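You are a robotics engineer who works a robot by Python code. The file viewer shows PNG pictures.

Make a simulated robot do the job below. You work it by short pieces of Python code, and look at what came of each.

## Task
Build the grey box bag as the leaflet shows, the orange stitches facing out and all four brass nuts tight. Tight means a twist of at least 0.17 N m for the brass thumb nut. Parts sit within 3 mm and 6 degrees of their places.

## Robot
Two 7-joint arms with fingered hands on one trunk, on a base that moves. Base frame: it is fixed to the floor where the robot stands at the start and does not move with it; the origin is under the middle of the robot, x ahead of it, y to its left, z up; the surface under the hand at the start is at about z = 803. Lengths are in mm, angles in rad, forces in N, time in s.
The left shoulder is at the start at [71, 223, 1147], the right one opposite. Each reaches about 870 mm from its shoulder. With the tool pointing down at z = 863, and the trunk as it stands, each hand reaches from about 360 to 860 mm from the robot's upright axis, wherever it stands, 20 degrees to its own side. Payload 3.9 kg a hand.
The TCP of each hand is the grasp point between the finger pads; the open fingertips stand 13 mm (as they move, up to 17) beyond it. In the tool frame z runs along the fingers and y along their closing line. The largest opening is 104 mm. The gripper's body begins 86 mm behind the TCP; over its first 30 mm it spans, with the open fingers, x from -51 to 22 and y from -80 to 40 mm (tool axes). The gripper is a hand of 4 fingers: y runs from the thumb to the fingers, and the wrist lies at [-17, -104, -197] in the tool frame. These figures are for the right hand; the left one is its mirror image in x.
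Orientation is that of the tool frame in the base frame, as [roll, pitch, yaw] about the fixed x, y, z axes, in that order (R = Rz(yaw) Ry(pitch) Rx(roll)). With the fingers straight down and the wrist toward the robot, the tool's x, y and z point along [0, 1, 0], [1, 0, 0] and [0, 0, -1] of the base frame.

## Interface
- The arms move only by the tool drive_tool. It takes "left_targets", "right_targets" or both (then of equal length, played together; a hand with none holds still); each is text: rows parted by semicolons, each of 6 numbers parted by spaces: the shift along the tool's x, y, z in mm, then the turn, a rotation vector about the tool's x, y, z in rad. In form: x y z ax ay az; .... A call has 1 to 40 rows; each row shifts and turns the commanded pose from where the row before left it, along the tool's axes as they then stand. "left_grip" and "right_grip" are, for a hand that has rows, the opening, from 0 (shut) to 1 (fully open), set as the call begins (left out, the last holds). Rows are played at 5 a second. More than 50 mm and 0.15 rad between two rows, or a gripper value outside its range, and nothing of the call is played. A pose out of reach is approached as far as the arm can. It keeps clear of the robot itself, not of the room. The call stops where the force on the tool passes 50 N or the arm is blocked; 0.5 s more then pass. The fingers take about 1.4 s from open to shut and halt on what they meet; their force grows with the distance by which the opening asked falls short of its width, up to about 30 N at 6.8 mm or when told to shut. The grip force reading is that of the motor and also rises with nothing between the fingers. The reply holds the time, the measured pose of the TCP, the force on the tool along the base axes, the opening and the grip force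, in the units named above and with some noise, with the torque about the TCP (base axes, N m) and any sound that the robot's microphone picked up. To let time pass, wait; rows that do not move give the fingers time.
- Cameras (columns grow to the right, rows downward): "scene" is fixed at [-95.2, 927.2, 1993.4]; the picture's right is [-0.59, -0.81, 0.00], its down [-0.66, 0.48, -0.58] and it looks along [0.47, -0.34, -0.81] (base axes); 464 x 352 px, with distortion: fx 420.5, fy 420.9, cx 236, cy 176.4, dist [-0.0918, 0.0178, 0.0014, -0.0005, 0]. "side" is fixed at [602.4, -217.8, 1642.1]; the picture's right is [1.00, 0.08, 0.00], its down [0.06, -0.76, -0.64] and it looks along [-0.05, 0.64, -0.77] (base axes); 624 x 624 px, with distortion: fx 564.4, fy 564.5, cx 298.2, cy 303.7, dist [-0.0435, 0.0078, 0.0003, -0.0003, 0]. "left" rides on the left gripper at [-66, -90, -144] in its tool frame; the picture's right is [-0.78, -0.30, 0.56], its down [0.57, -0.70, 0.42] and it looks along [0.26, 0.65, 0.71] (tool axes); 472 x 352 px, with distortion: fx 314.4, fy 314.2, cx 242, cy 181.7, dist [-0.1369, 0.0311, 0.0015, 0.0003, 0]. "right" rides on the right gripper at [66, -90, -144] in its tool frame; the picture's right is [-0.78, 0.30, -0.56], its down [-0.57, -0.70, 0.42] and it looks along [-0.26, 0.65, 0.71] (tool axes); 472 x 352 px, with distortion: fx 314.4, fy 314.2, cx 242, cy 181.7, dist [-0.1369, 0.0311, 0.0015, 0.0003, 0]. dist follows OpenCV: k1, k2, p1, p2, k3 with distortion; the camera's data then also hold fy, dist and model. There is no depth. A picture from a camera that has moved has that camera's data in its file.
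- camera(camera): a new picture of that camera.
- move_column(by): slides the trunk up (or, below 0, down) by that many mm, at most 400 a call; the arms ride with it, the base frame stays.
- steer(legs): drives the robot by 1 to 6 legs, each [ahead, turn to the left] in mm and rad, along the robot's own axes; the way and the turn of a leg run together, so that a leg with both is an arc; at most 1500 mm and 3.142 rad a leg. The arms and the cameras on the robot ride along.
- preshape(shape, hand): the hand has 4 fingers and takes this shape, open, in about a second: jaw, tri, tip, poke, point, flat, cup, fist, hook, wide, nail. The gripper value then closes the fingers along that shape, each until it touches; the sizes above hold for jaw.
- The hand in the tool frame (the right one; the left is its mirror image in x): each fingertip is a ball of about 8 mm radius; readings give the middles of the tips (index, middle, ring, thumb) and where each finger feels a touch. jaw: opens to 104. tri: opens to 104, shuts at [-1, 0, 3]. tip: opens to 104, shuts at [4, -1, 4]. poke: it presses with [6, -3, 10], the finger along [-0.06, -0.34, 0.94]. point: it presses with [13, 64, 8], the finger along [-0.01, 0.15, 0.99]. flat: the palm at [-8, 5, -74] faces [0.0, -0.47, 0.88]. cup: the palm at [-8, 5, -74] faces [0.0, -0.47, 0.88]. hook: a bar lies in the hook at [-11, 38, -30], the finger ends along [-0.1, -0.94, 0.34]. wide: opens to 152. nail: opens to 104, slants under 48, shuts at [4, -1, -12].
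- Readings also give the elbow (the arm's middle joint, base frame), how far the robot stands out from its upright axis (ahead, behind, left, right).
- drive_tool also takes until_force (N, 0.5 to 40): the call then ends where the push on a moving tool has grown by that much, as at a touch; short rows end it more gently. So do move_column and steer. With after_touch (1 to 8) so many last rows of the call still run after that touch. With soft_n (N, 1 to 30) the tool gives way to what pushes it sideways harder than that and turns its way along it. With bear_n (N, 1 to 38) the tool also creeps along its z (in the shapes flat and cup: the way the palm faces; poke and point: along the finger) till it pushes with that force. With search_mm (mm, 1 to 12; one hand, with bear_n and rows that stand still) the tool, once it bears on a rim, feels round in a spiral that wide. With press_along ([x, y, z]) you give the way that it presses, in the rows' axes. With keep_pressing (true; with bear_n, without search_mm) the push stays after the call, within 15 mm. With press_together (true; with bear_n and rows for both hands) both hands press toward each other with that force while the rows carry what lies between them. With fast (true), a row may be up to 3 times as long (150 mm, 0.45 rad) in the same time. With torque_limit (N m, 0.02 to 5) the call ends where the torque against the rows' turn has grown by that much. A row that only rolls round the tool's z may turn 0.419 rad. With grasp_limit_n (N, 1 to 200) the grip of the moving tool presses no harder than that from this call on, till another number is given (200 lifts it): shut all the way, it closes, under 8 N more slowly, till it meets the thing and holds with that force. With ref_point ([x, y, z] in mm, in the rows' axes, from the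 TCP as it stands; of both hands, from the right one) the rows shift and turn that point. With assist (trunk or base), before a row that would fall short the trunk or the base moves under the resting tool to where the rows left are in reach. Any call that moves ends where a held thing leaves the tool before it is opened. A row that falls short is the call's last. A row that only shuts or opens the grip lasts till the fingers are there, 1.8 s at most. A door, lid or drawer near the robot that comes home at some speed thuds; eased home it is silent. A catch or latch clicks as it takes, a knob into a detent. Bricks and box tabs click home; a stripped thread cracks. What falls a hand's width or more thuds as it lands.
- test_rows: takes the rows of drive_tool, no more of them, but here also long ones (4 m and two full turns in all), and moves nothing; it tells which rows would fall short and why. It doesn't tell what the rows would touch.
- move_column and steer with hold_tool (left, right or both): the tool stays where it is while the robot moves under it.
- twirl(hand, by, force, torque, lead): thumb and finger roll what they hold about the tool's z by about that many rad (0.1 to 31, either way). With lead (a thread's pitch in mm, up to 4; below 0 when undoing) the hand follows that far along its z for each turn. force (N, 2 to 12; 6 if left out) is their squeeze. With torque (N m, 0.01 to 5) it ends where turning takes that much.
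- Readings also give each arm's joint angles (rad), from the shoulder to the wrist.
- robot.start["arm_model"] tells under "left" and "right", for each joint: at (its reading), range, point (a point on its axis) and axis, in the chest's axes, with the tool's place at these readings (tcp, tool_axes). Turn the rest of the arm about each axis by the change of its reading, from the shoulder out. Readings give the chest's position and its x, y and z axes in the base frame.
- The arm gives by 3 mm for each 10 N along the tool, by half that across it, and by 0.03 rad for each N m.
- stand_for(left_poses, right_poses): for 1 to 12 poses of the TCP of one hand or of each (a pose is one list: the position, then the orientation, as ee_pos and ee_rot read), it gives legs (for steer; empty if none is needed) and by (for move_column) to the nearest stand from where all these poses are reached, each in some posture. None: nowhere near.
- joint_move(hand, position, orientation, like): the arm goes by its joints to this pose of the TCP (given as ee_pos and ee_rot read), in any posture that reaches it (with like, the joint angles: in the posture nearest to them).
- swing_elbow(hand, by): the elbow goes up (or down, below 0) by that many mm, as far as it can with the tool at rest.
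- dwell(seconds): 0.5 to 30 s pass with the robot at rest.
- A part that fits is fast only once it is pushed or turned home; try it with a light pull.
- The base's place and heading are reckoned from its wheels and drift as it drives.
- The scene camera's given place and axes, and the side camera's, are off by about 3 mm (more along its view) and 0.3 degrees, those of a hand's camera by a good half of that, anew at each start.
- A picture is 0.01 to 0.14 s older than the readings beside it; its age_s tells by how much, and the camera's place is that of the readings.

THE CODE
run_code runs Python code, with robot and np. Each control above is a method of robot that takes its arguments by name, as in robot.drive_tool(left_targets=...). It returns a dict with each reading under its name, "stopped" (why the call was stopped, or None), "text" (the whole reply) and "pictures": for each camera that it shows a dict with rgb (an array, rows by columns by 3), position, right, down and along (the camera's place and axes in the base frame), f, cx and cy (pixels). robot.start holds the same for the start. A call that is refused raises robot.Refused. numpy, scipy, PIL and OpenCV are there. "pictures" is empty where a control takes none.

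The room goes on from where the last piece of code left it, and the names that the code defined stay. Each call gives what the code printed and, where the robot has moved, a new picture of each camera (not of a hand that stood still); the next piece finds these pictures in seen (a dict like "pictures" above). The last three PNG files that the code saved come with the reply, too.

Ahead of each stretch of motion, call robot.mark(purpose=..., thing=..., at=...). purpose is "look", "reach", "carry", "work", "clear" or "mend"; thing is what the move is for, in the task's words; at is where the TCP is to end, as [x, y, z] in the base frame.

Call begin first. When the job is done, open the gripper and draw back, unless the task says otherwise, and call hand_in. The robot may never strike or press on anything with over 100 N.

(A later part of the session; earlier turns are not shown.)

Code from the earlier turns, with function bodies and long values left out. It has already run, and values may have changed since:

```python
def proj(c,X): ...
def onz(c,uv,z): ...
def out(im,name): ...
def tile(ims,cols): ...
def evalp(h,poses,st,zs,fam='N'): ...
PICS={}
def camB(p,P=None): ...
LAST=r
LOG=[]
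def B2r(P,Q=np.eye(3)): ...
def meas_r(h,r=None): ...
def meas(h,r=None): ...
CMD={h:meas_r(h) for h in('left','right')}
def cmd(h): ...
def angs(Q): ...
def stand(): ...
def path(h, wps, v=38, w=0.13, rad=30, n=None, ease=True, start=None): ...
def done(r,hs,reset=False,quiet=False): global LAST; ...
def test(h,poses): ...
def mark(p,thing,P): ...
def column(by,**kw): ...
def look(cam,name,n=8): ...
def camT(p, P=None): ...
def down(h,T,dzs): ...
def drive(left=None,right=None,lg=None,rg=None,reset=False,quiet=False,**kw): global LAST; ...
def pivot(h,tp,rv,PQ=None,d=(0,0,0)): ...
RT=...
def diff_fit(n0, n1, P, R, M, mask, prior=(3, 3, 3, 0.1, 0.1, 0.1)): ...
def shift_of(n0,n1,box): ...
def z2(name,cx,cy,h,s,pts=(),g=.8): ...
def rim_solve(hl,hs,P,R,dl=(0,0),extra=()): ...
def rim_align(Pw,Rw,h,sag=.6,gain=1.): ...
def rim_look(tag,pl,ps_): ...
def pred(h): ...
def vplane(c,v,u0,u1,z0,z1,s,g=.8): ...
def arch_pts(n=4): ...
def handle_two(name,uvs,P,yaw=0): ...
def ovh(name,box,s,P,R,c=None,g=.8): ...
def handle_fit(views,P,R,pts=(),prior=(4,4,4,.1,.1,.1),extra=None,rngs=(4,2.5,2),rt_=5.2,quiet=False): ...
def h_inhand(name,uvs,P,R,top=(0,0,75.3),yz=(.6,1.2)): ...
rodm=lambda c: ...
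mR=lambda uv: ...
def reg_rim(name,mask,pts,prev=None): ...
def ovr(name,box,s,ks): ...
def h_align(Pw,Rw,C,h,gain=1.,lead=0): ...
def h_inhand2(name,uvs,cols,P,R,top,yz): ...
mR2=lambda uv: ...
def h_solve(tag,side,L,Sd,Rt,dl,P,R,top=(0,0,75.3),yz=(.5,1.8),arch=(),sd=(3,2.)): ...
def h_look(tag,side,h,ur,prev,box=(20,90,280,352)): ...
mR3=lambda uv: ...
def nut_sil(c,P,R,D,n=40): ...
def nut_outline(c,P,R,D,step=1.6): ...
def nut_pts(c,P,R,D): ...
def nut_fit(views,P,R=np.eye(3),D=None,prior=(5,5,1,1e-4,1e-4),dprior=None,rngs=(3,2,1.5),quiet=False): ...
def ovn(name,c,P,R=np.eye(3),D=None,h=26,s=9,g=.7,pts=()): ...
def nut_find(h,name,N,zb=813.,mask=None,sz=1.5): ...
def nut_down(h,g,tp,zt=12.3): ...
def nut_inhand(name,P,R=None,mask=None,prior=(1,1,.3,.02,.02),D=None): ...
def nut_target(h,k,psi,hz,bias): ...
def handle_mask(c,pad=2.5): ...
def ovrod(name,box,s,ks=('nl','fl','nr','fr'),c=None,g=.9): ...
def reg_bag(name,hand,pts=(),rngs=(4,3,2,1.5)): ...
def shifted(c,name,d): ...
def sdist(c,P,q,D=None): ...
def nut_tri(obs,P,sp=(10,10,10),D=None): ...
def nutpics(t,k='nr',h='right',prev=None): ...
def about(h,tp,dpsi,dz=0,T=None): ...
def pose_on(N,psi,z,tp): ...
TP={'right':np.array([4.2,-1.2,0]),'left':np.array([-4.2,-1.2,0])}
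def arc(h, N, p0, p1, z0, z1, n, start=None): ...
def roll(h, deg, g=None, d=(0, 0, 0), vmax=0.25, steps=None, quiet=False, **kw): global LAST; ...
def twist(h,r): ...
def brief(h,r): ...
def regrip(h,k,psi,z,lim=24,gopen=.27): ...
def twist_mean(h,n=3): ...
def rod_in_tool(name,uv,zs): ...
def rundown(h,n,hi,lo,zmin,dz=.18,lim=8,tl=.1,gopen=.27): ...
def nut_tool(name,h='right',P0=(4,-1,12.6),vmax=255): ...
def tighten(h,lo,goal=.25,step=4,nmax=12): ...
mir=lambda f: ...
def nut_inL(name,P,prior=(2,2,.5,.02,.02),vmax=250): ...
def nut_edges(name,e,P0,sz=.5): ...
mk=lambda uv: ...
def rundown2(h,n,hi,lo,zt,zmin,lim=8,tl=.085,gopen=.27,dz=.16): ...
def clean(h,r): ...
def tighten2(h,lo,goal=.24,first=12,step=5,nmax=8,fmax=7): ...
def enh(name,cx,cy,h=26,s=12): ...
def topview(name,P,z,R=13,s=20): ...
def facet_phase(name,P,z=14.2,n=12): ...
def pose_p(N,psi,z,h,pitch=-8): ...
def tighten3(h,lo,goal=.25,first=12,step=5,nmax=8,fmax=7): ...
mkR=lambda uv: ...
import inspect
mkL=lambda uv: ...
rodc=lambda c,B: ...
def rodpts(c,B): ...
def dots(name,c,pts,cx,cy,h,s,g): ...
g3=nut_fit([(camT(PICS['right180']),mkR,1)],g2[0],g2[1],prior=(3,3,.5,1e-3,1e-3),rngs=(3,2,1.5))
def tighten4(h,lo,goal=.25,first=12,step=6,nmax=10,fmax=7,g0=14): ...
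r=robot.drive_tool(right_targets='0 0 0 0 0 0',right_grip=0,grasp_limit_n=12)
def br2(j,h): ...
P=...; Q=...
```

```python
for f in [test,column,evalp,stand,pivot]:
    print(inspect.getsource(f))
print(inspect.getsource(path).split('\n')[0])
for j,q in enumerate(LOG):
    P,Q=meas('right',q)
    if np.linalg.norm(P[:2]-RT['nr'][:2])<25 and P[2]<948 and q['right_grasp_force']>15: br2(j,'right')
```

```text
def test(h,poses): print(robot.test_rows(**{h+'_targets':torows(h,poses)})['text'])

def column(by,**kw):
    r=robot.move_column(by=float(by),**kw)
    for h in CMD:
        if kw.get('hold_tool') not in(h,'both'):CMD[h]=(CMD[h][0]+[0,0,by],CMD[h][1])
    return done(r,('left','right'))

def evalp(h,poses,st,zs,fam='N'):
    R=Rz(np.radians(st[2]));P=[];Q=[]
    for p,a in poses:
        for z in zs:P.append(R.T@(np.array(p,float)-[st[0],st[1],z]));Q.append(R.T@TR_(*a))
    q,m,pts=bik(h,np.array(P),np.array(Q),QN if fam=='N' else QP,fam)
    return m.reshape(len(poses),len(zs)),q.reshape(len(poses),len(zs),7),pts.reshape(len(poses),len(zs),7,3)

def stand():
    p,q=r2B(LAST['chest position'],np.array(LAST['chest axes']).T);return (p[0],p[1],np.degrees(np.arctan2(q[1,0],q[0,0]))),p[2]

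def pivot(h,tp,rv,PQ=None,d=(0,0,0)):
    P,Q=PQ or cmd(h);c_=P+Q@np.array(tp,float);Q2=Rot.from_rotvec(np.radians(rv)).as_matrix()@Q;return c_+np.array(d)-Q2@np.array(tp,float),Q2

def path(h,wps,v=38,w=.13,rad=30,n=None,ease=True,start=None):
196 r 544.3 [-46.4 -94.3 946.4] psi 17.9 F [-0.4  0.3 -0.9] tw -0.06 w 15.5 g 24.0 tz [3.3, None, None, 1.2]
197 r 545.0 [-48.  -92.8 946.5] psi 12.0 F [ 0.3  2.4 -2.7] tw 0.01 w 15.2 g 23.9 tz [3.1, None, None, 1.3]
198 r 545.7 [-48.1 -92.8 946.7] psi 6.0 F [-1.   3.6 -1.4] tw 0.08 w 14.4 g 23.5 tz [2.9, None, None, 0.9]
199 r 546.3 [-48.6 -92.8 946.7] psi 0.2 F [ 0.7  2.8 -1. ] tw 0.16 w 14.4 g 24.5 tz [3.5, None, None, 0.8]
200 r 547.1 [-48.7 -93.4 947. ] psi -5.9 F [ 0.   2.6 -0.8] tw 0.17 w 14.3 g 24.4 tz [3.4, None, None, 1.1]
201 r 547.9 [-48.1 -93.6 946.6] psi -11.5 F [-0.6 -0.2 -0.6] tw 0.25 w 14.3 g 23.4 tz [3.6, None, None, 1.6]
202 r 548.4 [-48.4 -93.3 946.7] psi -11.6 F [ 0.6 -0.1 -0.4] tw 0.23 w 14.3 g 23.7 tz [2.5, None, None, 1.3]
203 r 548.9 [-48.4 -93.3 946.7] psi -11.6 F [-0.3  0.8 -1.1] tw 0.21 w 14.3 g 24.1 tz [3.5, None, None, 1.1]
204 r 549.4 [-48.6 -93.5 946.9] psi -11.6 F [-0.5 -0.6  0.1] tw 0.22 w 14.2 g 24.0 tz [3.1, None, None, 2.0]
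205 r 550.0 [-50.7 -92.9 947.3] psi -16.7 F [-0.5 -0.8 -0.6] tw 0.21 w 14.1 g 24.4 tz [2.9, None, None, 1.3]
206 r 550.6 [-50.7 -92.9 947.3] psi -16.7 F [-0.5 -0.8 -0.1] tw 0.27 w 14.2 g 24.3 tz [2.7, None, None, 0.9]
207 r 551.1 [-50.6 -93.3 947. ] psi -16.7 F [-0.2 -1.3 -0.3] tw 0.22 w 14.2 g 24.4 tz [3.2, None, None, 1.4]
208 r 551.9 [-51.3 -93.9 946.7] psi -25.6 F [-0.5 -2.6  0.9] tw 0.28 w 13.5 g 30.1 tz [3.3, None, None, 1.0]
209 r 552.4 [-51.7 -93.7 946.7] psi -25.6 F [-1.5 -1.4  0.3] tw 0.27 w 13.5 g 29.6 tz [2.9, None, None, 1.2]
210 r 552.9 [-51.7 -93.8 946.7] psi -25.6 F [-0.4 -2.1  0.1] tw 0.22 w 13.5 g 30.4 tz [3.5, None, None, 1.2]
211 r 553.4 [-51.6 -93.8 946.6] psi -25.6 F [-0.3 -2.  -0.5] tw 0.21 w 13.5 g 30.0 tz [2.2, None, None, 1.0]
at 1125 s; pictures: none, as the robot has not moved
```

```python
st,zc=stand();print(st,zc)
Nfl=np.array([54,87.6])
poses=[(pose_on(Nfl,p,945,TP['right'])[0],(p,0,0)) for p in [195,188,182,176,168,160,150,140]]
zs=[1240,1260,1280,1300,1320,1338,1360]
m,q,pts=evalp('right',poses,st,zs);print(zs);print(m.round(2))
P,Q=cmd('right')
for p0 in [190,184,178]:
    ps=path('right',[(P+[0,2,24],Q),pose_on(Nfl+[0,6],p0,972,TP['right']),pose_on(Nfl,p0,945,TP['right']),pose_on(Nfl,145,945,TP['right'])],v=30,w=.13,rad=[12,12,0,0])
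    print(p0,len(ps));test('right',ps)
```

```text
(np.float64(-435.352002147079), np.float64(-35.323783403716085), np.float64(-1.203307747847381)) 1335.9
[1240, 1260, 1280, 1300, 1320, 1338, 1360]
[[ 0.06 -1.   -1.   -1.   -1.   -1.   -1.  ]
 [ 0.12  0.11 -1.   -1.   -1.   -1.   -1.  ]
 [ 0.17  0.18  0.13 -1.   -1.   -1.   -1.  ]
 [ 0.23  0.23  0.24  0.14 -1.   -1.   -1.  ]
 [ 0.3   0.31  0.32  0.31  0.23 -1.   -1.  ]
 [ 0.37  0.38  0.39  0.4   0.36  0.29  0.15]
 [ 0.46  0.48  0.49  0.5   0.46  0.42  0.36]
 [ 0.56  0.57  0.58  0.58  0.55  0.52  0.47]]
190 16
right hand would fall short: row 8, 9 (row 8: the arm is stretched; short by 15.0 mm and 0.087 rad; another posture of the arm reaches the last pose; with assist the robot looks for a place from which the rows are in reach)
right fingertips at the last pose, as now bent (base frame): [[453.0, 513.0, 940.0], [460.0, 531.0, 941.0], [493.0, 540.0, 1000.0], [500.0, 506.0, 942.0]]
184 14
right hand would fall short: row 7, 8 (row 7: the arm would meet the robot's body; short by 12.0 mm and 0.07 rad; another posture of the arm reaches the last pose; with assist the robot looks for a place from which the rows are in reach)
right fingertips at the last pose, as now bent (base frame): [[453.0, 513.0, 941.0], [460.0, 532.0, 941.0], [493.0, 540.0, 1000.0], [500.0, 506.0, 942.0]]
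178 13
right hand would fall short: row 7 (row 7: the arm is stretched; short by 21.0 mm and 0.035 rad; another posture of the arm reaches the last pose; with assist the robot looks for a place from which the rows are in reach)
right fingertips at the last pose, as now bent (base frame): [[453.0, 513.0, 941.0], [460.0, 532.0, 941.0], [493.0, 540.0, 1000.0], [500.0, 506.0, 942.0]]
at 1125 s; pictures: scene, side
```

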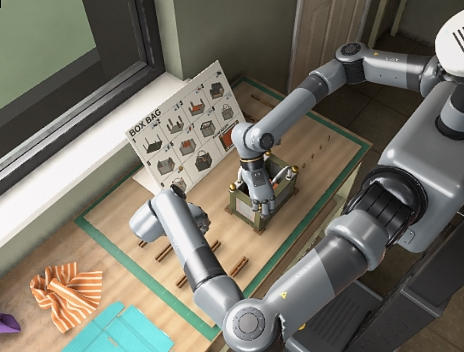

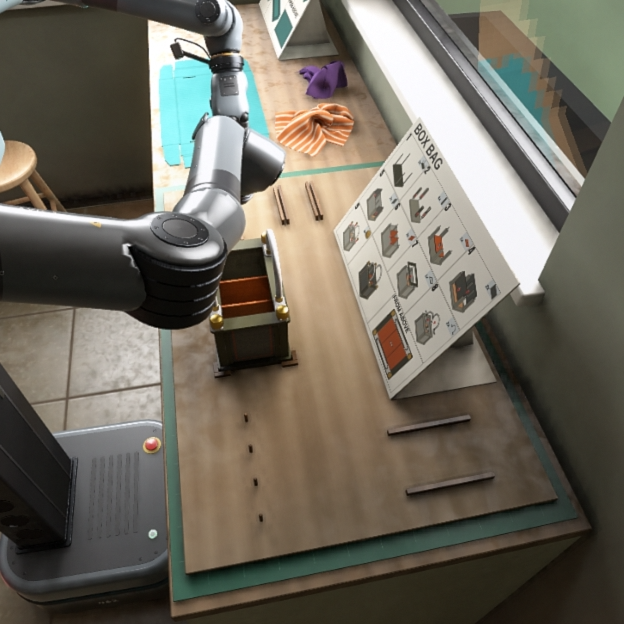

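```python
print(pts[2,1].round(0))
P,Q=cmd('right')
T=pose_on([-30,96],160,973,TP['right'])
mark('clear','brass nut',T[0])
ps=path('right',[(P+[0,1,22],Q),T],v=24,w=.12,rad=10)
for p,q in ps: print(p.round(1),angs(q).round(1))
r=drive(right=ps)
mark('reach','brass nut',pose_on(Nfl,182,945,TP['right'])[0])
r=column(-78,hold_tool='right')
print(stand())
for p0 in [188,184,180]:
    ps=path('right',[pose_on(Nfl+[0,5],p0,972,TP['right']),pose_on(Nfl,p0,945,TP['right']),pose_on(Nfl,145,945,TP['right'])],v=30,w=.13,rad=[12,0,0])
    print(p0,len(ps));test('right',ps)
```

```text
[[  70. -154.    0.]
 [  90. -218.   18.]
 [ 168. -184.   -1.]
 [ 339.  -79.  -40.]
 [ 422.   -5.  -60.]
 [ 591.  155. -118.]
 [ 558.  153. -162.]]
[-51.3  89.1 955. ] [146.   0.  -0.]
[-48.8  90.2 967.9] [147.6   0.   -0. ]
[-39.3  92.4 970.7] [153.7   0.   -0. ]
[-32.7  93.8 972.2] [157.9   0.   -0. ]
[-29.5  94.5 973. ] [160.   0.  -0.]
R t 1126.2 P [-31.3  92.  973.1] ang [160.08   0.     0.03] dP [-1.9 -2.5  0.1] dR [-0.01 -0.03  0.08] F [ 0.6 -0.4  0. ] M [ 0.01 -0.02 -0.02] w 30.2 g 0.0 
   q [1.292, 0.222, -1.375, 1.347, 1.958, -1.37, -1.559] elb [ -72. -233. 1265.] tips [[9.3, 22.4, 3.8], [-11.2, 21.9, 4.2], [-30.3, -6.8, -53.6], [0.9, -23.7, 3.4]]
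   >> right joints allow a turn about the tool's z of: [3.316, -1.92]
L t 1128.0 P [ 12.7 301.6 916.2] ang [-90.14  -0.06   0.15] dP [ 2.7  1.6 -5.8] dR [ 0.15  0.06 -0.14] F [ 0.3 -0.5  0.2] M [-0.02  0.01 -0.01] w 27.5 g 0.1 
   q [0.147, 1.405, -0.353, 1.869, 1.983, -1.203, -1.319] elb [-304.  466. 1205.] tips [[-8.7, 21.4, 4.2], [11.3, 22.0, 4.2], [30.2, -7.5, -54.4], [-0.2, -24.3, 2.9]]
R t 1128.0 P [-31.3  91.9 973.2] ang [160.08   0.     0.03] dP [-1.8 -2.6  0.2] dR [-0.01 -0.03  0.08] F [-1.4  0.1 -0.2] M [-0.01  0.04  0.02] w 30.2 g 0.1 
   q [1.4, 0.305, -1.3, 1.466, 2.054, -1.426, -1.461] elb [ -67. -247. 1227.] tips [[9.3, 22.4, 3.8], [-11.2, 21.9, 4.2], [-30.3, -6.8, -53.6], [0.9, -23.7, 3.4]]
((np.float64(-435.7055366626686), np.float64(-35.84820055283203), np.float64(-1.203307747847381)), np.float64(1259.2))
188 13
every row is in reach
right fingertips at the last pose, as now bent (base frame): [[453.0, 512.0, 941.0], [459.0, 531.0, 941.0], [493.0, 539.0, 999.0], [499.0, 505.0, 942.0]]
184 12
every row is in reach
right fingertips at the last pose, as now bent (base frame): [[453.0, 512.0, 941.0], [459.0, 531.0, 941.0], [493.0, 539.0, 999.0], [499.0, 506.0, 942.0]]
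180 11
every row is in reach
right fingertips at the last pose, as now bent (base frame): [[453.0, 512.0, 941.0], [460.0, 531.0, 941.0], [493.0, 539.0, 999.0], [499.0, 506.0, 942.0]]
at 1128 s; pictures: scene, right, left, side
```

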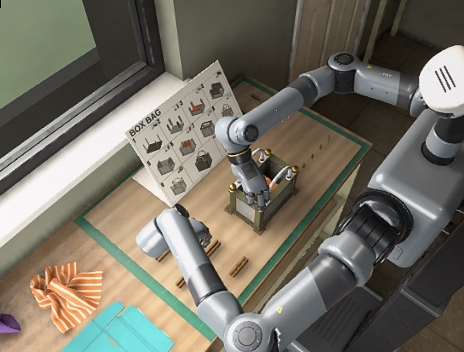

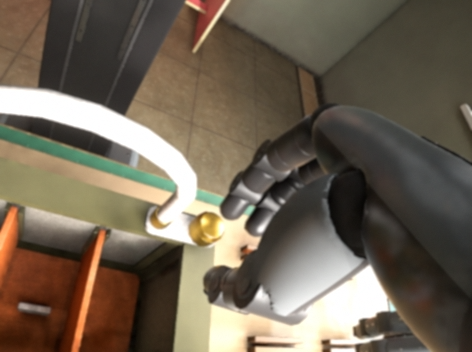

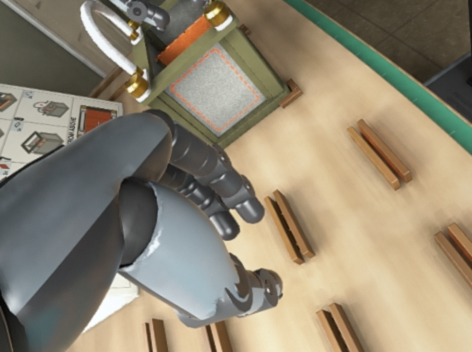

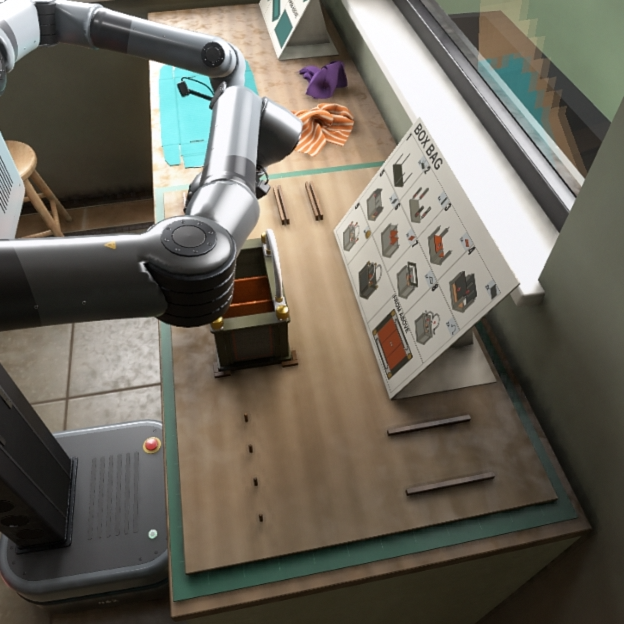

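```python
T=pose_on(Nfl+[1,2],185,963,TP['right'])
ps=path('right',[pose_on(Nfl+[-4,7],184,974,TP['right']),T],v=28,w=.12,rad=10)
for p,q in ps: print(p.round(1),angs(q).round(1))
r=drive(right=ps)
for c in ['right','left']: look(c,c+'190')
cr=camT(PICS['right190']);P,Q=meas('right')
p0=Q.T@(np.r_[Nfl,933.6]-P);print(p0,proj(cr,p0))
mk2=lambda uv:(uv[:,1]<258)
g8=nut_fit([(cr,mk2,1)],p0,g3[1],prior=(4,4,.3,1e-3,1e-3),rngs=(5,3,2,1.5))
print(P+Q@g8[0])
out(tile([ovn('right190',cr,g8[0],g8[1],h=40,s=7,g=1),z2('left190',140,80,50,5,[],1)],2),'a.png')
```

```text
[-20.8  94.4 973.1] [162.6   0.   -0. ]
[ -3.3  94.2 973.3] [167.8   0.   -0. ]
[ 19.4  93.9 973.6] [174.5   0.   -0. ]
[ 40.6  93.6 973.9] [-179.1    0.    -0. ]
[ 52.7  91.7 970.1] [-175.7    0.    -0. ]
[ 56.1  88.5 963. ] [-175.    0.   -0.]
R t 1129.9 P [ 53.9  86.3 964.1] ang [-174.76   -0.06    0.32] dP [-2.2 -2.2  1.1] dR [ 0.09 -0.31  0.24] F [-0.8  0.4 -0.5] M [-0.03  0.02  0.  ] w 30.1 g 0.0 
   q [1.524, -0.103, -1.314, 0.653, 1.991, -1.829, -2.182] elb [ -92. -126. 1238.] tips [[9.3, 22.4, 3.8], [-11.2, 21.9, 4.2], [-30.3, -6.8, -53.6], [0.9, -23.7, 3.4]]
   >> right joints allow a turn about the tool's z of: [1.745, -0.175]
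[-1.28 -0.09 30.5 ] [211.24 256.5 ]
nut [-0.3   1.03 30.51] tilt [0. 0.] D [10.45 10.    9.1  14.7 ] med [np.float64(0.67)] sd [0.27 0.52 0.3  0.06 0.06]
[ 52.97  86.52 933.59]
at 1130 s; pictures: scene, right, side, a.png
```

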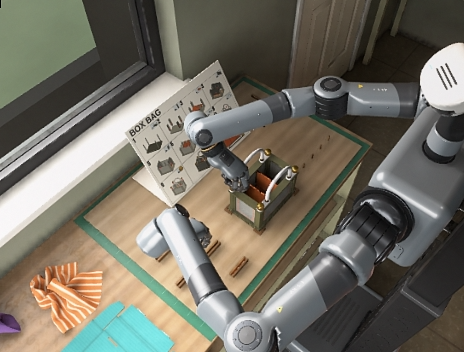

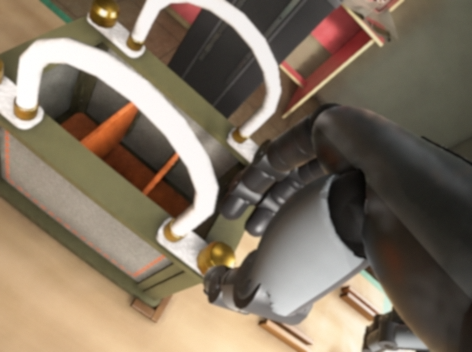

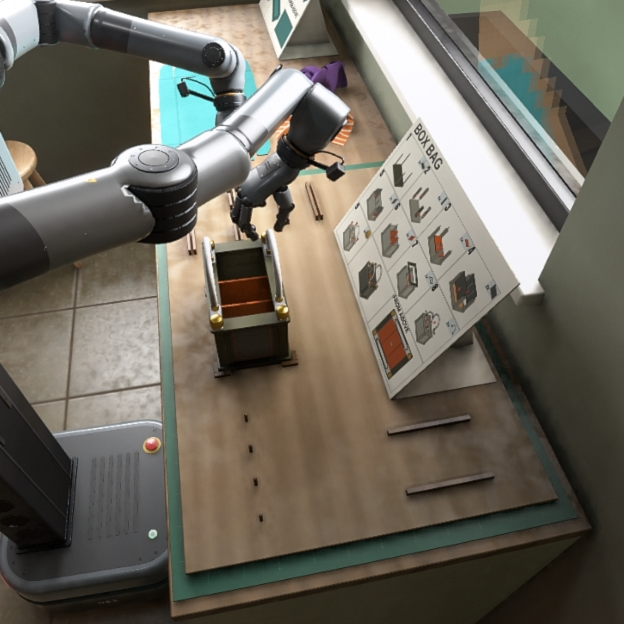

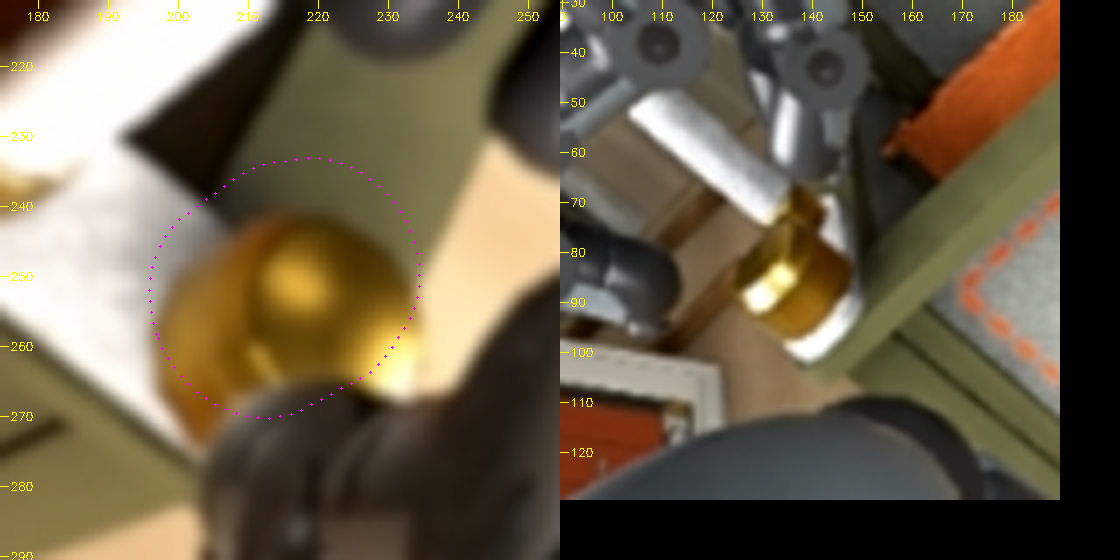

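```python
p0=onz(cr,np.array([215.5,259.5]),30.5-7.3)+[0,0,7.3]
mk2=lambda uv:(uv[:,1]<262)|(uv[:,0]<201)
g8=nut_fit([(cr,mk2,1)],p0,g3[1],prior=(4,4,.3,1e-3,1e-3),rngs=(3,2,1.5))
Nr=P+Q@g8[0];print(Nr)
g9=nut_fit([(cr,mk2,1)],g8[0],g3[1],prior=(4,4,5,1e-3,1e-3),rngs=(2,1.5));print(P+Q@g9[0])
cl=camB(PICS['left190'])
N0=onz(cl,np.array([136.5,85.5]),933.6+7.3)-[0,0,7.3]
gl=nut_fit([(cl,lambda uv:(uv[:,1]>78),1)],N0,np.eye(3),prior=(4,4,.01,1e-3,1e-3),rngs=(3,2,1.5))
out(tile([ovn('right190',cr,g8[0],g8[1],h=40,s=7,g=1),ovn('left190',cl,gl[0],gl[1],h=28,s=10,g=1)],2),'a.png')
```

```text
nut [-2.48 -3.65 30.53] tilt [-0. -0.] D [10.45 10.    9.1  14.7 ] med [np.float64(0.23)] sd [0.18 0.25 0.3  0.06 0.06]
[ 57.43  89.12 933.6 ]
nut [-2.99 -2.78 32.04] tilt [-0. -0.] D [10.45 10.    9.1  14.7 ] med [np.float64(0.21)] sd [0.64 1.03 1.79 0.06 0.06]
[ 56.53  89.56 932.08]
nut [ 57.2   86.74 933.6 ] tilt [ 0. -0.] D [10.45 10.    9.1  14.7 ] med [np.float64(0.25)] sd [0.39 0.67 0.01 0.06 0.06]
at 1130 s; pictures: a.png
```

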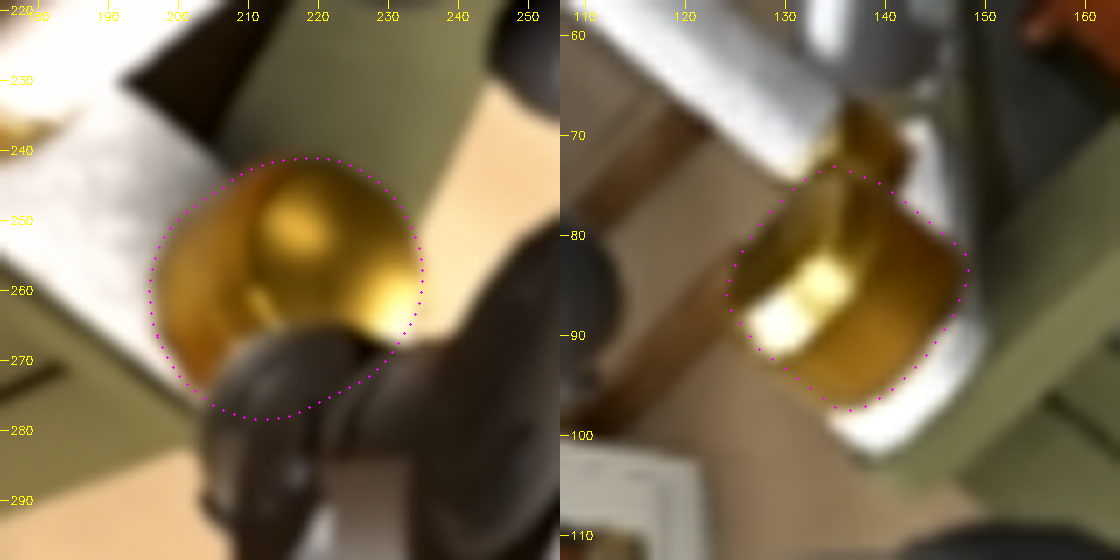

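```python
P,Q=cmd('right');T=(P+[4.0,1.3,0],Q)
r=drive(right=[(P+[2.5,.8,-3],Q)]+down('right',T,[8,13,17,19.2]),until_force=4)
for c in ['right','left']: look(c,c+'191')
cr=camT(PICS['right191']);P,Q=meas('right')
g8=nut_fit([(cr,mkR,1)],Q.T@(np.array([57,88.8,933.6])-P),g3[1],prior=(3,3,.3,1e-3,1e-3),rngs=(4,3,2,1.5));print(P+Q@g8[0])
g9=nut_fit([(cr,lambda uv:uv[:,1]<248,1)],g8[0],g3[1],prior=(4,4,5,1e-3,1e-3),rngs=(2,1.5));print(P+Q@g9[0])
out(tile([ovn('right191',cr,g8[0],g8[1],h=40,s=7,g=1),z2('right189',235,246,40,7,[],1),z2('left191',137,83,35,8,[],1)],2),'a.png')
```

```text
R t 1130.7 P [ 59.9  87.8 957.5] ang [-174.88    0.06    0.32] dP [-0.2 -2.  13.7] dR [-0.03 -0.32  0.12] F [-0.2 -0.  -0.8] M [ 0.04 -0.01 -0.02] w 30.1 g 0.1 
   q [1.539, -0.22, -1.29, 0.435, 1.941, -1.861, -2.281] elb [-110.  -99. 1234.] tips [[9.3, 22.4, 3.8], [-11.2, 21.9, 4.2], [-30.3, -6.8, -53.6], [0.9, -23.7, 3.4]]
   >> right hand out of reach, approached as far as the arm can: row 3 (row 3: the arm would meet the robot's body; short by 5.0 mm and 0.0 rad)
   >> right joints allow a turn about the tool's z of: [1.745, 0.0]
nut [-1.17  3.29 23.88] tilt [-0. -0.] D [10.45 10.    9.1  14.7 ] med [np.float64(0.22)] sd [0.21 0.34 0.3  0.06 0.06]
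[ 56.64  88.68 933.6 ]
nut [-0.91  2.41 22.94] tilt [-0. -0.] D [10.45 10.    9.1  14.7 ] med [np.float64(0.26)] sd [0.91 1.62 2.38 0.06 0.06]
[ 57.53  88.5  934.55]
at 1131 s; pictures: scene, right, side, a.png
```

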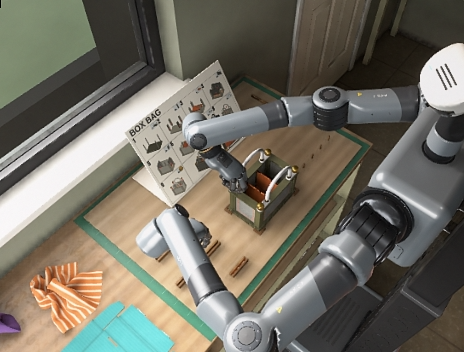

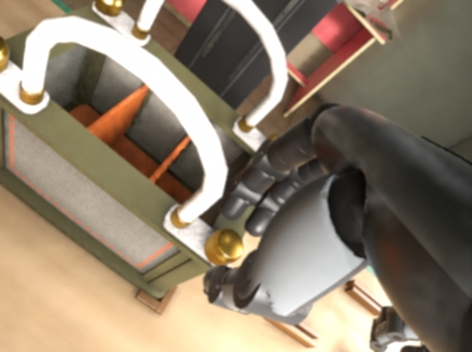

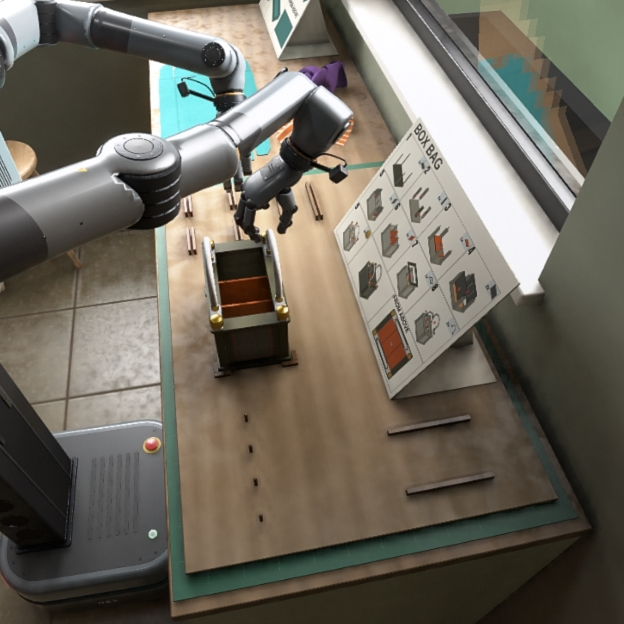

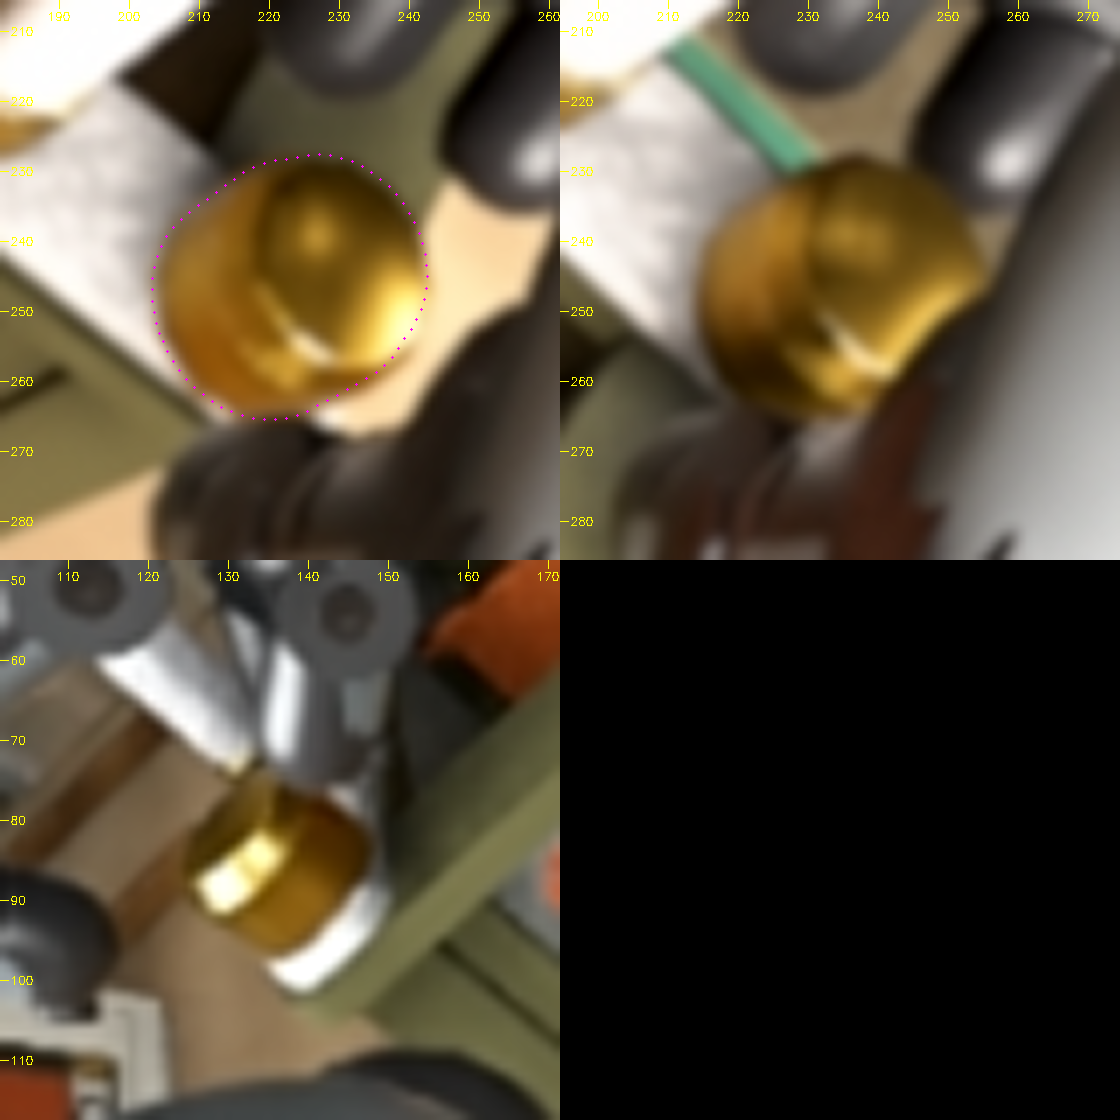

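```python
print(LAST['right_ee_pos'],LAST['right_fingertips'])
print(robot.test_rows(right_targets='0 0 0 0 0 0')['text'])
Pm,Qm=meas_r('right');print([(Pm+Qm@np.array(t)).round(1) for t in LAST['right_fingertips']])
CMD['right']=B2r(T[0]-[0,0,8],T[1]);Pc,Qc=CMD['right'];print([(Pc+Qc@np.array(t)).round(1) for t in LAST['right_fingertips']])
Nc=np.array([57.0,89.8])
for p0 in [182,180,178,176]:
    ps=[pose_on(Nc,p0+(185-p0)*f,z,TP['right']) for f,z in [(.5,953),(0,949),(0,945),(0,943.5)]]+[pose_on(Nc,p,944,TP['right']) for p in np.arange(p0-5,138,-5)]
    print(p0);test('right',ps)
```

```text
[481.5, 519.2, 957.5] [[9.3, 22.4, 3.8], [-11.2, 21.9, 4.2], [-30.3, -6.8, -53.6], [0.9, -23.7, 3.4]]
every row is in reach
right fingertips at the last pose, as now bent (base frame): [[464.0, 502.0, 952.0], [457.0, 521.0, 952.0], [477.0, 549.0, 1010.0], [504.0, 527.0, 953.0]]
[array([463.8, 502.6, 953.6]), array([457.1, 522. , 953.2]), array([ 476.9,  549.9, 1011.1]), array([504. , 526.7, 954.2])]
[array([463.5, 504.6, 951.2]), array([456.7, 524. , 950.8]), array([ 476.9,  551.9, 1008.6]), array([503.7, 528.6, 951.6])]
182
every row is in reach
right fingertips at the last pose, as now bent (base frame): [[455.0, 516.0, 941.0], [463.0, 534.0, 941.0], [497.0, 541.0, 999.0], [501.0, 507.0, 942.0]]
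180
every row is in reach
right fingertips at the last pose, as now bent (base frame): [[455.0, 517.0, 941.0], [463.0, 535.0, 941.0], [497.0, 540.0, 999.0], [501.0, 506.0, 942.0]]
178
every row is in reach
right fingertips at the last pose, as now bent (base frame): [[455.0, 515.0, 941.0], [462.0, 534.0, 941.0], [496.0, 541.0, 999.0], [501.0, 507.0, 942.0]]
176
every row is in reach
right fingertips at the last pose, as now bent (base frame): [[455.0, 516.0, 941.0], [463.0, 535.0, 941.0], [497.0, 541.0, 999.0], [501.0, 506.0, 942.0]]
at 1131 s; pictures: scene, side
```

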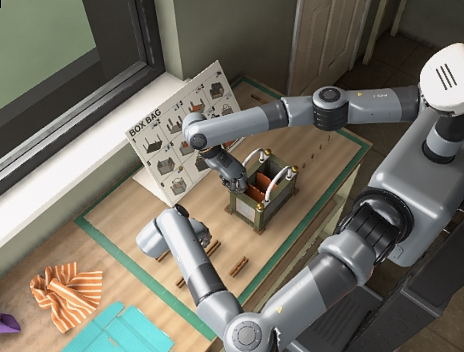

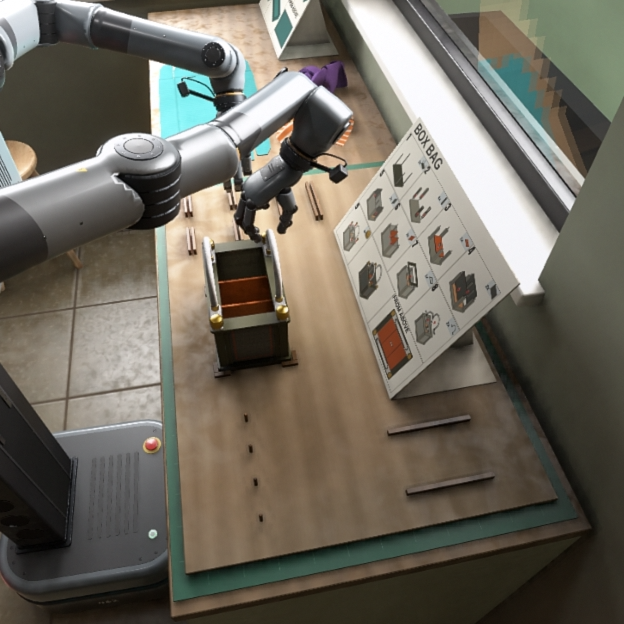

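```python
Pm,Qm=meas('right');CMD['right']=B2r(Pm-[0,0,1.0],T[1])
Nc=np.array([57.0,88.7])
ps=[pose_on(Nc,p,z,TP['right']) for p,z in [(182.5,954),(180,950),(180,946.5),(180,944.6)]]
r=drive(right=ps,until_force=4)
for c in ['right','left']: look(c,c+'192')
cr=camT(PICS['right192']);P,Q=meas('right')
g8=nut_fit([(cr,mkR,1)],Q.T@(np.array([57,88.8,933.6])-P),g3[1],prior=(3,3,.3,1e-3,1e-3),rngs=(4,3,2,1.5));print(P+Q@g8[0])
out(tile([ovn('right192',cr,g8[0],g8[1],h=40,s=7,g=1),z2('left192',137,83,35,8,[],1)],2),'a.png')
```

```text
R t 1131.8 P [ 57.2  87.3 943.5] ang [-179.81   -0.29    0.09] dP [-0.8 -0.2 -1.1] dR [ 0.29 -0.09  0.19] F [-0.5  0.2 -0.8] M [ 0.01  0.02 -0.01] w 30.1 g 0.0 
   q [1.497, -0.162, -1.299, 0.525, 1.965, -1.799, -2.185] elb [ -99. -117. 1227.] tips [[9.3, 22.4, 3.8], [-11.2, 21.9, 4.2], [-30.3, -6.8, -53.6], [0.9, -23.7, 3.4]]
   >> right joints allow a turn about the tool's z of: [1.571, 0.0]
nut [-0.71  1.19  9.9 ] tilt [ 0. -0.] D [10.45 10.    9.1  14.7 ] med [np.float64(0.12)] sd [0.22 0.48 0.3  0.06 0.06]
[ 55.99  88.09 933.6 ]
at 1132 s; pictures: scene, right, side, a.png
```

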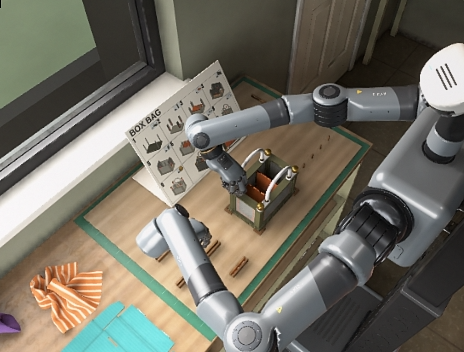

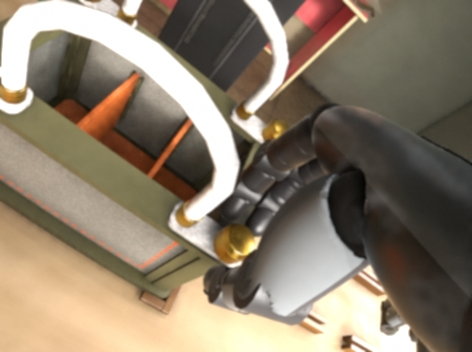

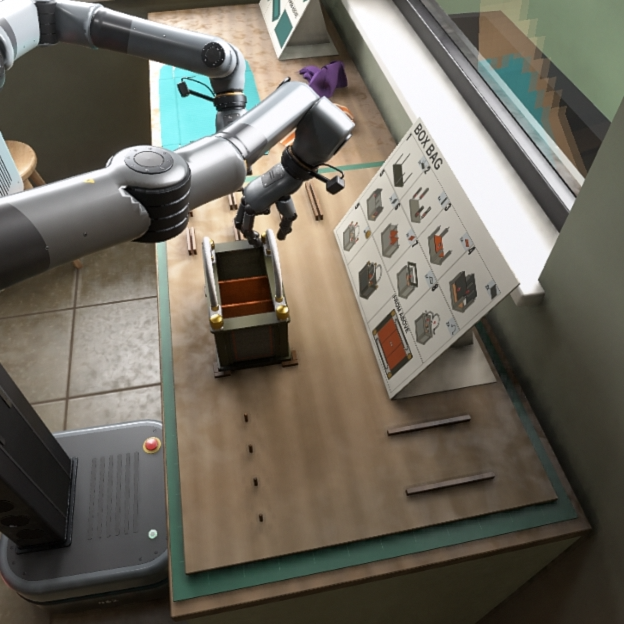

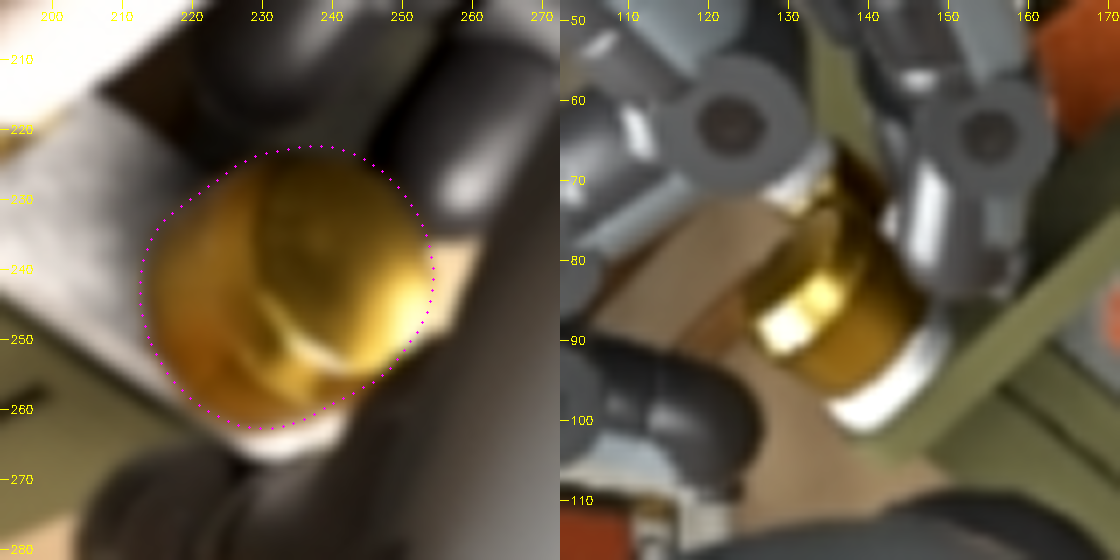

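```python
mark('work','brass nut',cmd('right')[0])
P,Q=cmd('right')
r=drive(right=[(P+[0,0,1.1],Q)]*4,rg=0,grasp_limit_n=12,quiet=True);brief('right',r);print(r['right_fingertips'],r['right_moment'],cmd('right')[0],meas('right')[0])
```

```text
1133.1 axis [ 59.   87.1 946.2] ang [-179.8   -0.2    0.2] F [ 0.1  0.3 -0.2] Mz 0.00 twist 0.00 w 14.9 g 11.9 tips [8.0, 17.1, 4.8] [-0.6, -14.6, 2.8] [[4.9, 12.5, 3.0], [-7.2, 12.7, 1.8], None, [0.5, -8.6, 3.5]]  []
[[8.0, 17.1, 4.8], [-11.4, 16.9, 4.3], [-30.3, -6.8, -53.6], [-0.6, -14.6, 2.8]] [0.04, -0.03, 0.0] [ 58.   87.5 945.7] [ 59.98  85.92 946.2 ]
at 1133 s; pictures: scene, right, side
```

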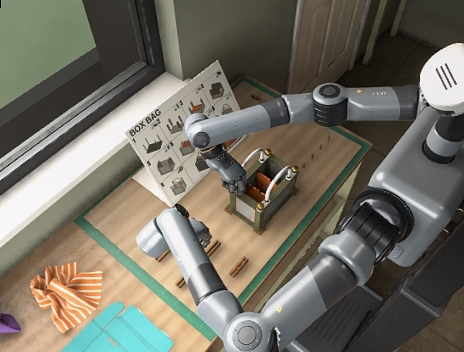

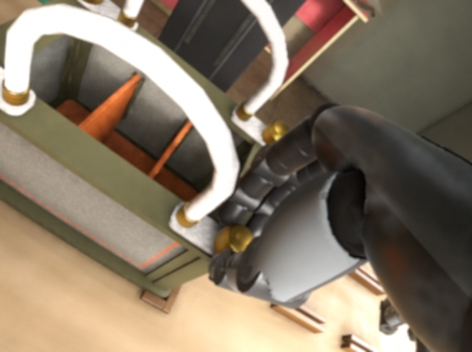

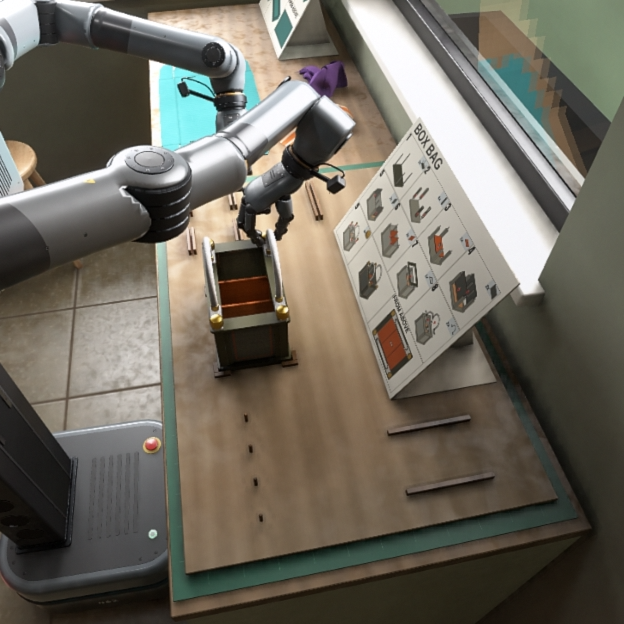

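```python
P,Q=cmd('right')
r=drive(right=[(P,Q),(P+[-.3,.3,-.8],Q)],rg=.22,quiet=True);brief('right',r);print(cmd('right')[0],meas('right')[0])
```

```text
1134.4 axis [ 56.9  87.5 944.3] ang [-179.7   -0.1    0.2] F [ 0.  -0.3 -0.6] Mz 0.05 twist 0.05 w 21.6 g 0.2 tips [8.2, 18.7, 3.5] [-0.2, -19.6, 3.1] None  []
[ 57.7  87.8 944.9] [ 57.91  86.29 944.3 ]
at 1134 s; pictures: scene, right, side
```

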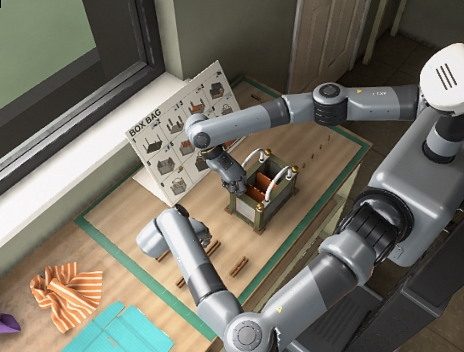

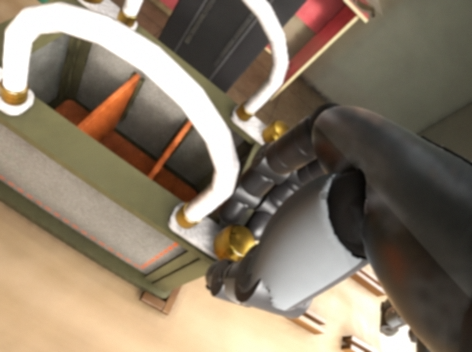

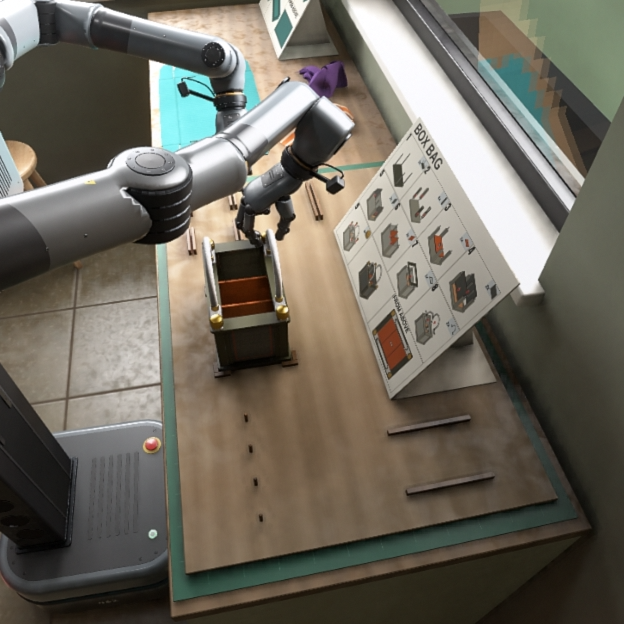

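```python
r=robot.drive_tool(right_targets='0 0 0 0 0 0',right_grip=0,grasp_limit_n=12);done(r,['right'],quiet=True);brief('right',r);print(r['right_fingertips'],r['right_moment'],cmd('right')[0],meas('right')[0])
```

```text
1135.3 axis [ 57.   87.  944.3] ang [-179.7   -0.1    0.2] F [-1.  -0.1 -0.6] Mz 0.02 twist 0.02 w 11.8 g 8.5 tips [7.5, 13.2, 5.5] [-0.6, -16.2, 3.0] [[3.6, 10.1, 5.0], [-8.3, 9.0, 4.6], None, [0.3, -9.6, 2.9]]  []
[[7.5, 13.2, 5.5], [-11.1, 14.6, 3.2], [-30.9, -6.5, -56.6], [-0.6, -16.2, 3.0]] [-0.01, 0.02, 0.02] [ 57.7  87.8 944.9] [ 57.99  85.85 944.3 ]
at 1135 s; pictures: scene, right, side
```

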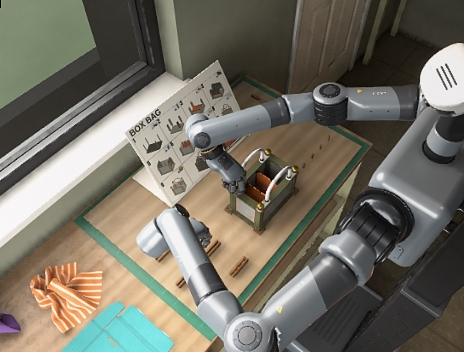

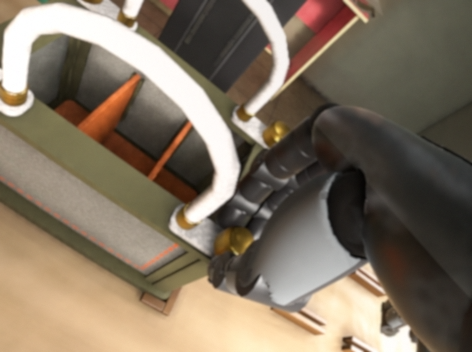

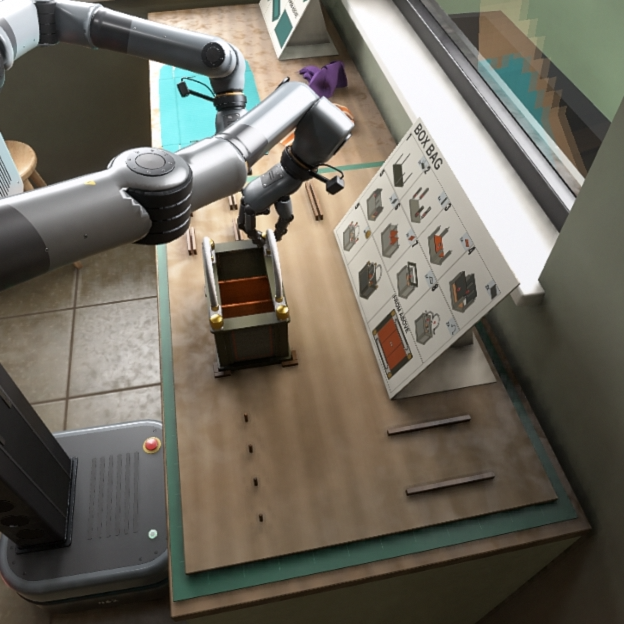

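```python
print(tighten4('right',143,goal=.24,first=10,step=5,nmax=7,g0=26))
```

```text
1136.2 axis [ 56.5  86.2 943.7] ang [170.1   0.3   0.3] F [-2.  -3.3 -0.9] Mz 0.07 twist 0.06 w 10.6 g 26.0 tips [7.3, 11.8, 3.9] [-0.2, -12.6, 2.0] [[3.9, 10.6, 4.4], [-8.7, 10.8, 3.6], None, [-1.3, -8.6, 1.8]]  []
1137.0 axis [ 54.8  86.2 943.8] ang [165.4   0.1   0.1] F [-0.4 -4.1  0.4] Mz 0.13 twist 0.13 w 9.7 g 25.9 tips [7.3, 11.8, 3.9] [-1.2, -14.3, 1.6] [[3.9, 9.6, 3.8], [-10.3, 11.3, 3.6], None, [-2.0, -9.0, 0.8]]  []
1137.6 axis [ 55.8  86.2 943.8] ang [160.4  -0.1  -0.2] F [-1.5 -4.3  0. ] Mz 0.14 twist 0.14 w 9.5 g 28.7 tips [7.5, 10.9, 4.1] [-0.8, -12.3, 2.0] [[4.5, 7.9, 3.3], [-11.5, 11.5, 11.4], None, [-1.6, -8.2, 1.6]]  []
1138.2 axis [ 54.8  85.3 943.7] ang [155.4   0.2  -0.2] F [-2.8 -6.  -0.8] Mz 0.24 twist 0.23 w 9.4 g 29.2 tips [7.5, 10.9, 4.1] [-1.7, -13.1, 2.1] [[3.7, 6.8, 3.7], [-10.1, 12.7, 11.6], None, [-3.3, -8.1, 1.1]]  []
1138.8 axis [ 54.   85.5 944. ] ang [150.5  -0.1  -0.4] F [-3.5 -7.   0.4] Mz 0.28 twist 0.27 w 9.5 g 29.7 tips [8.0, 10.3, 2.8] [-1.7, -13.1, 2.1] [[3.7, 7.2, 3.6], [-10.1, 13.1, 11.4], None, [-2.0, -8.1, 2.3]]  []
1141.5 axis [ 53.8  85.4 943.8] ang [151.1  -0.2  -1.1] F [1.3 0.2 0.3] Mz -0.01 twist -0.01 w 28.5 g 0.1 tips [8.6, 23.1, 3.9] [0.0, -24.7, 3.7] None  []
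force
at 1142 s; pictures: scene, right, side
```

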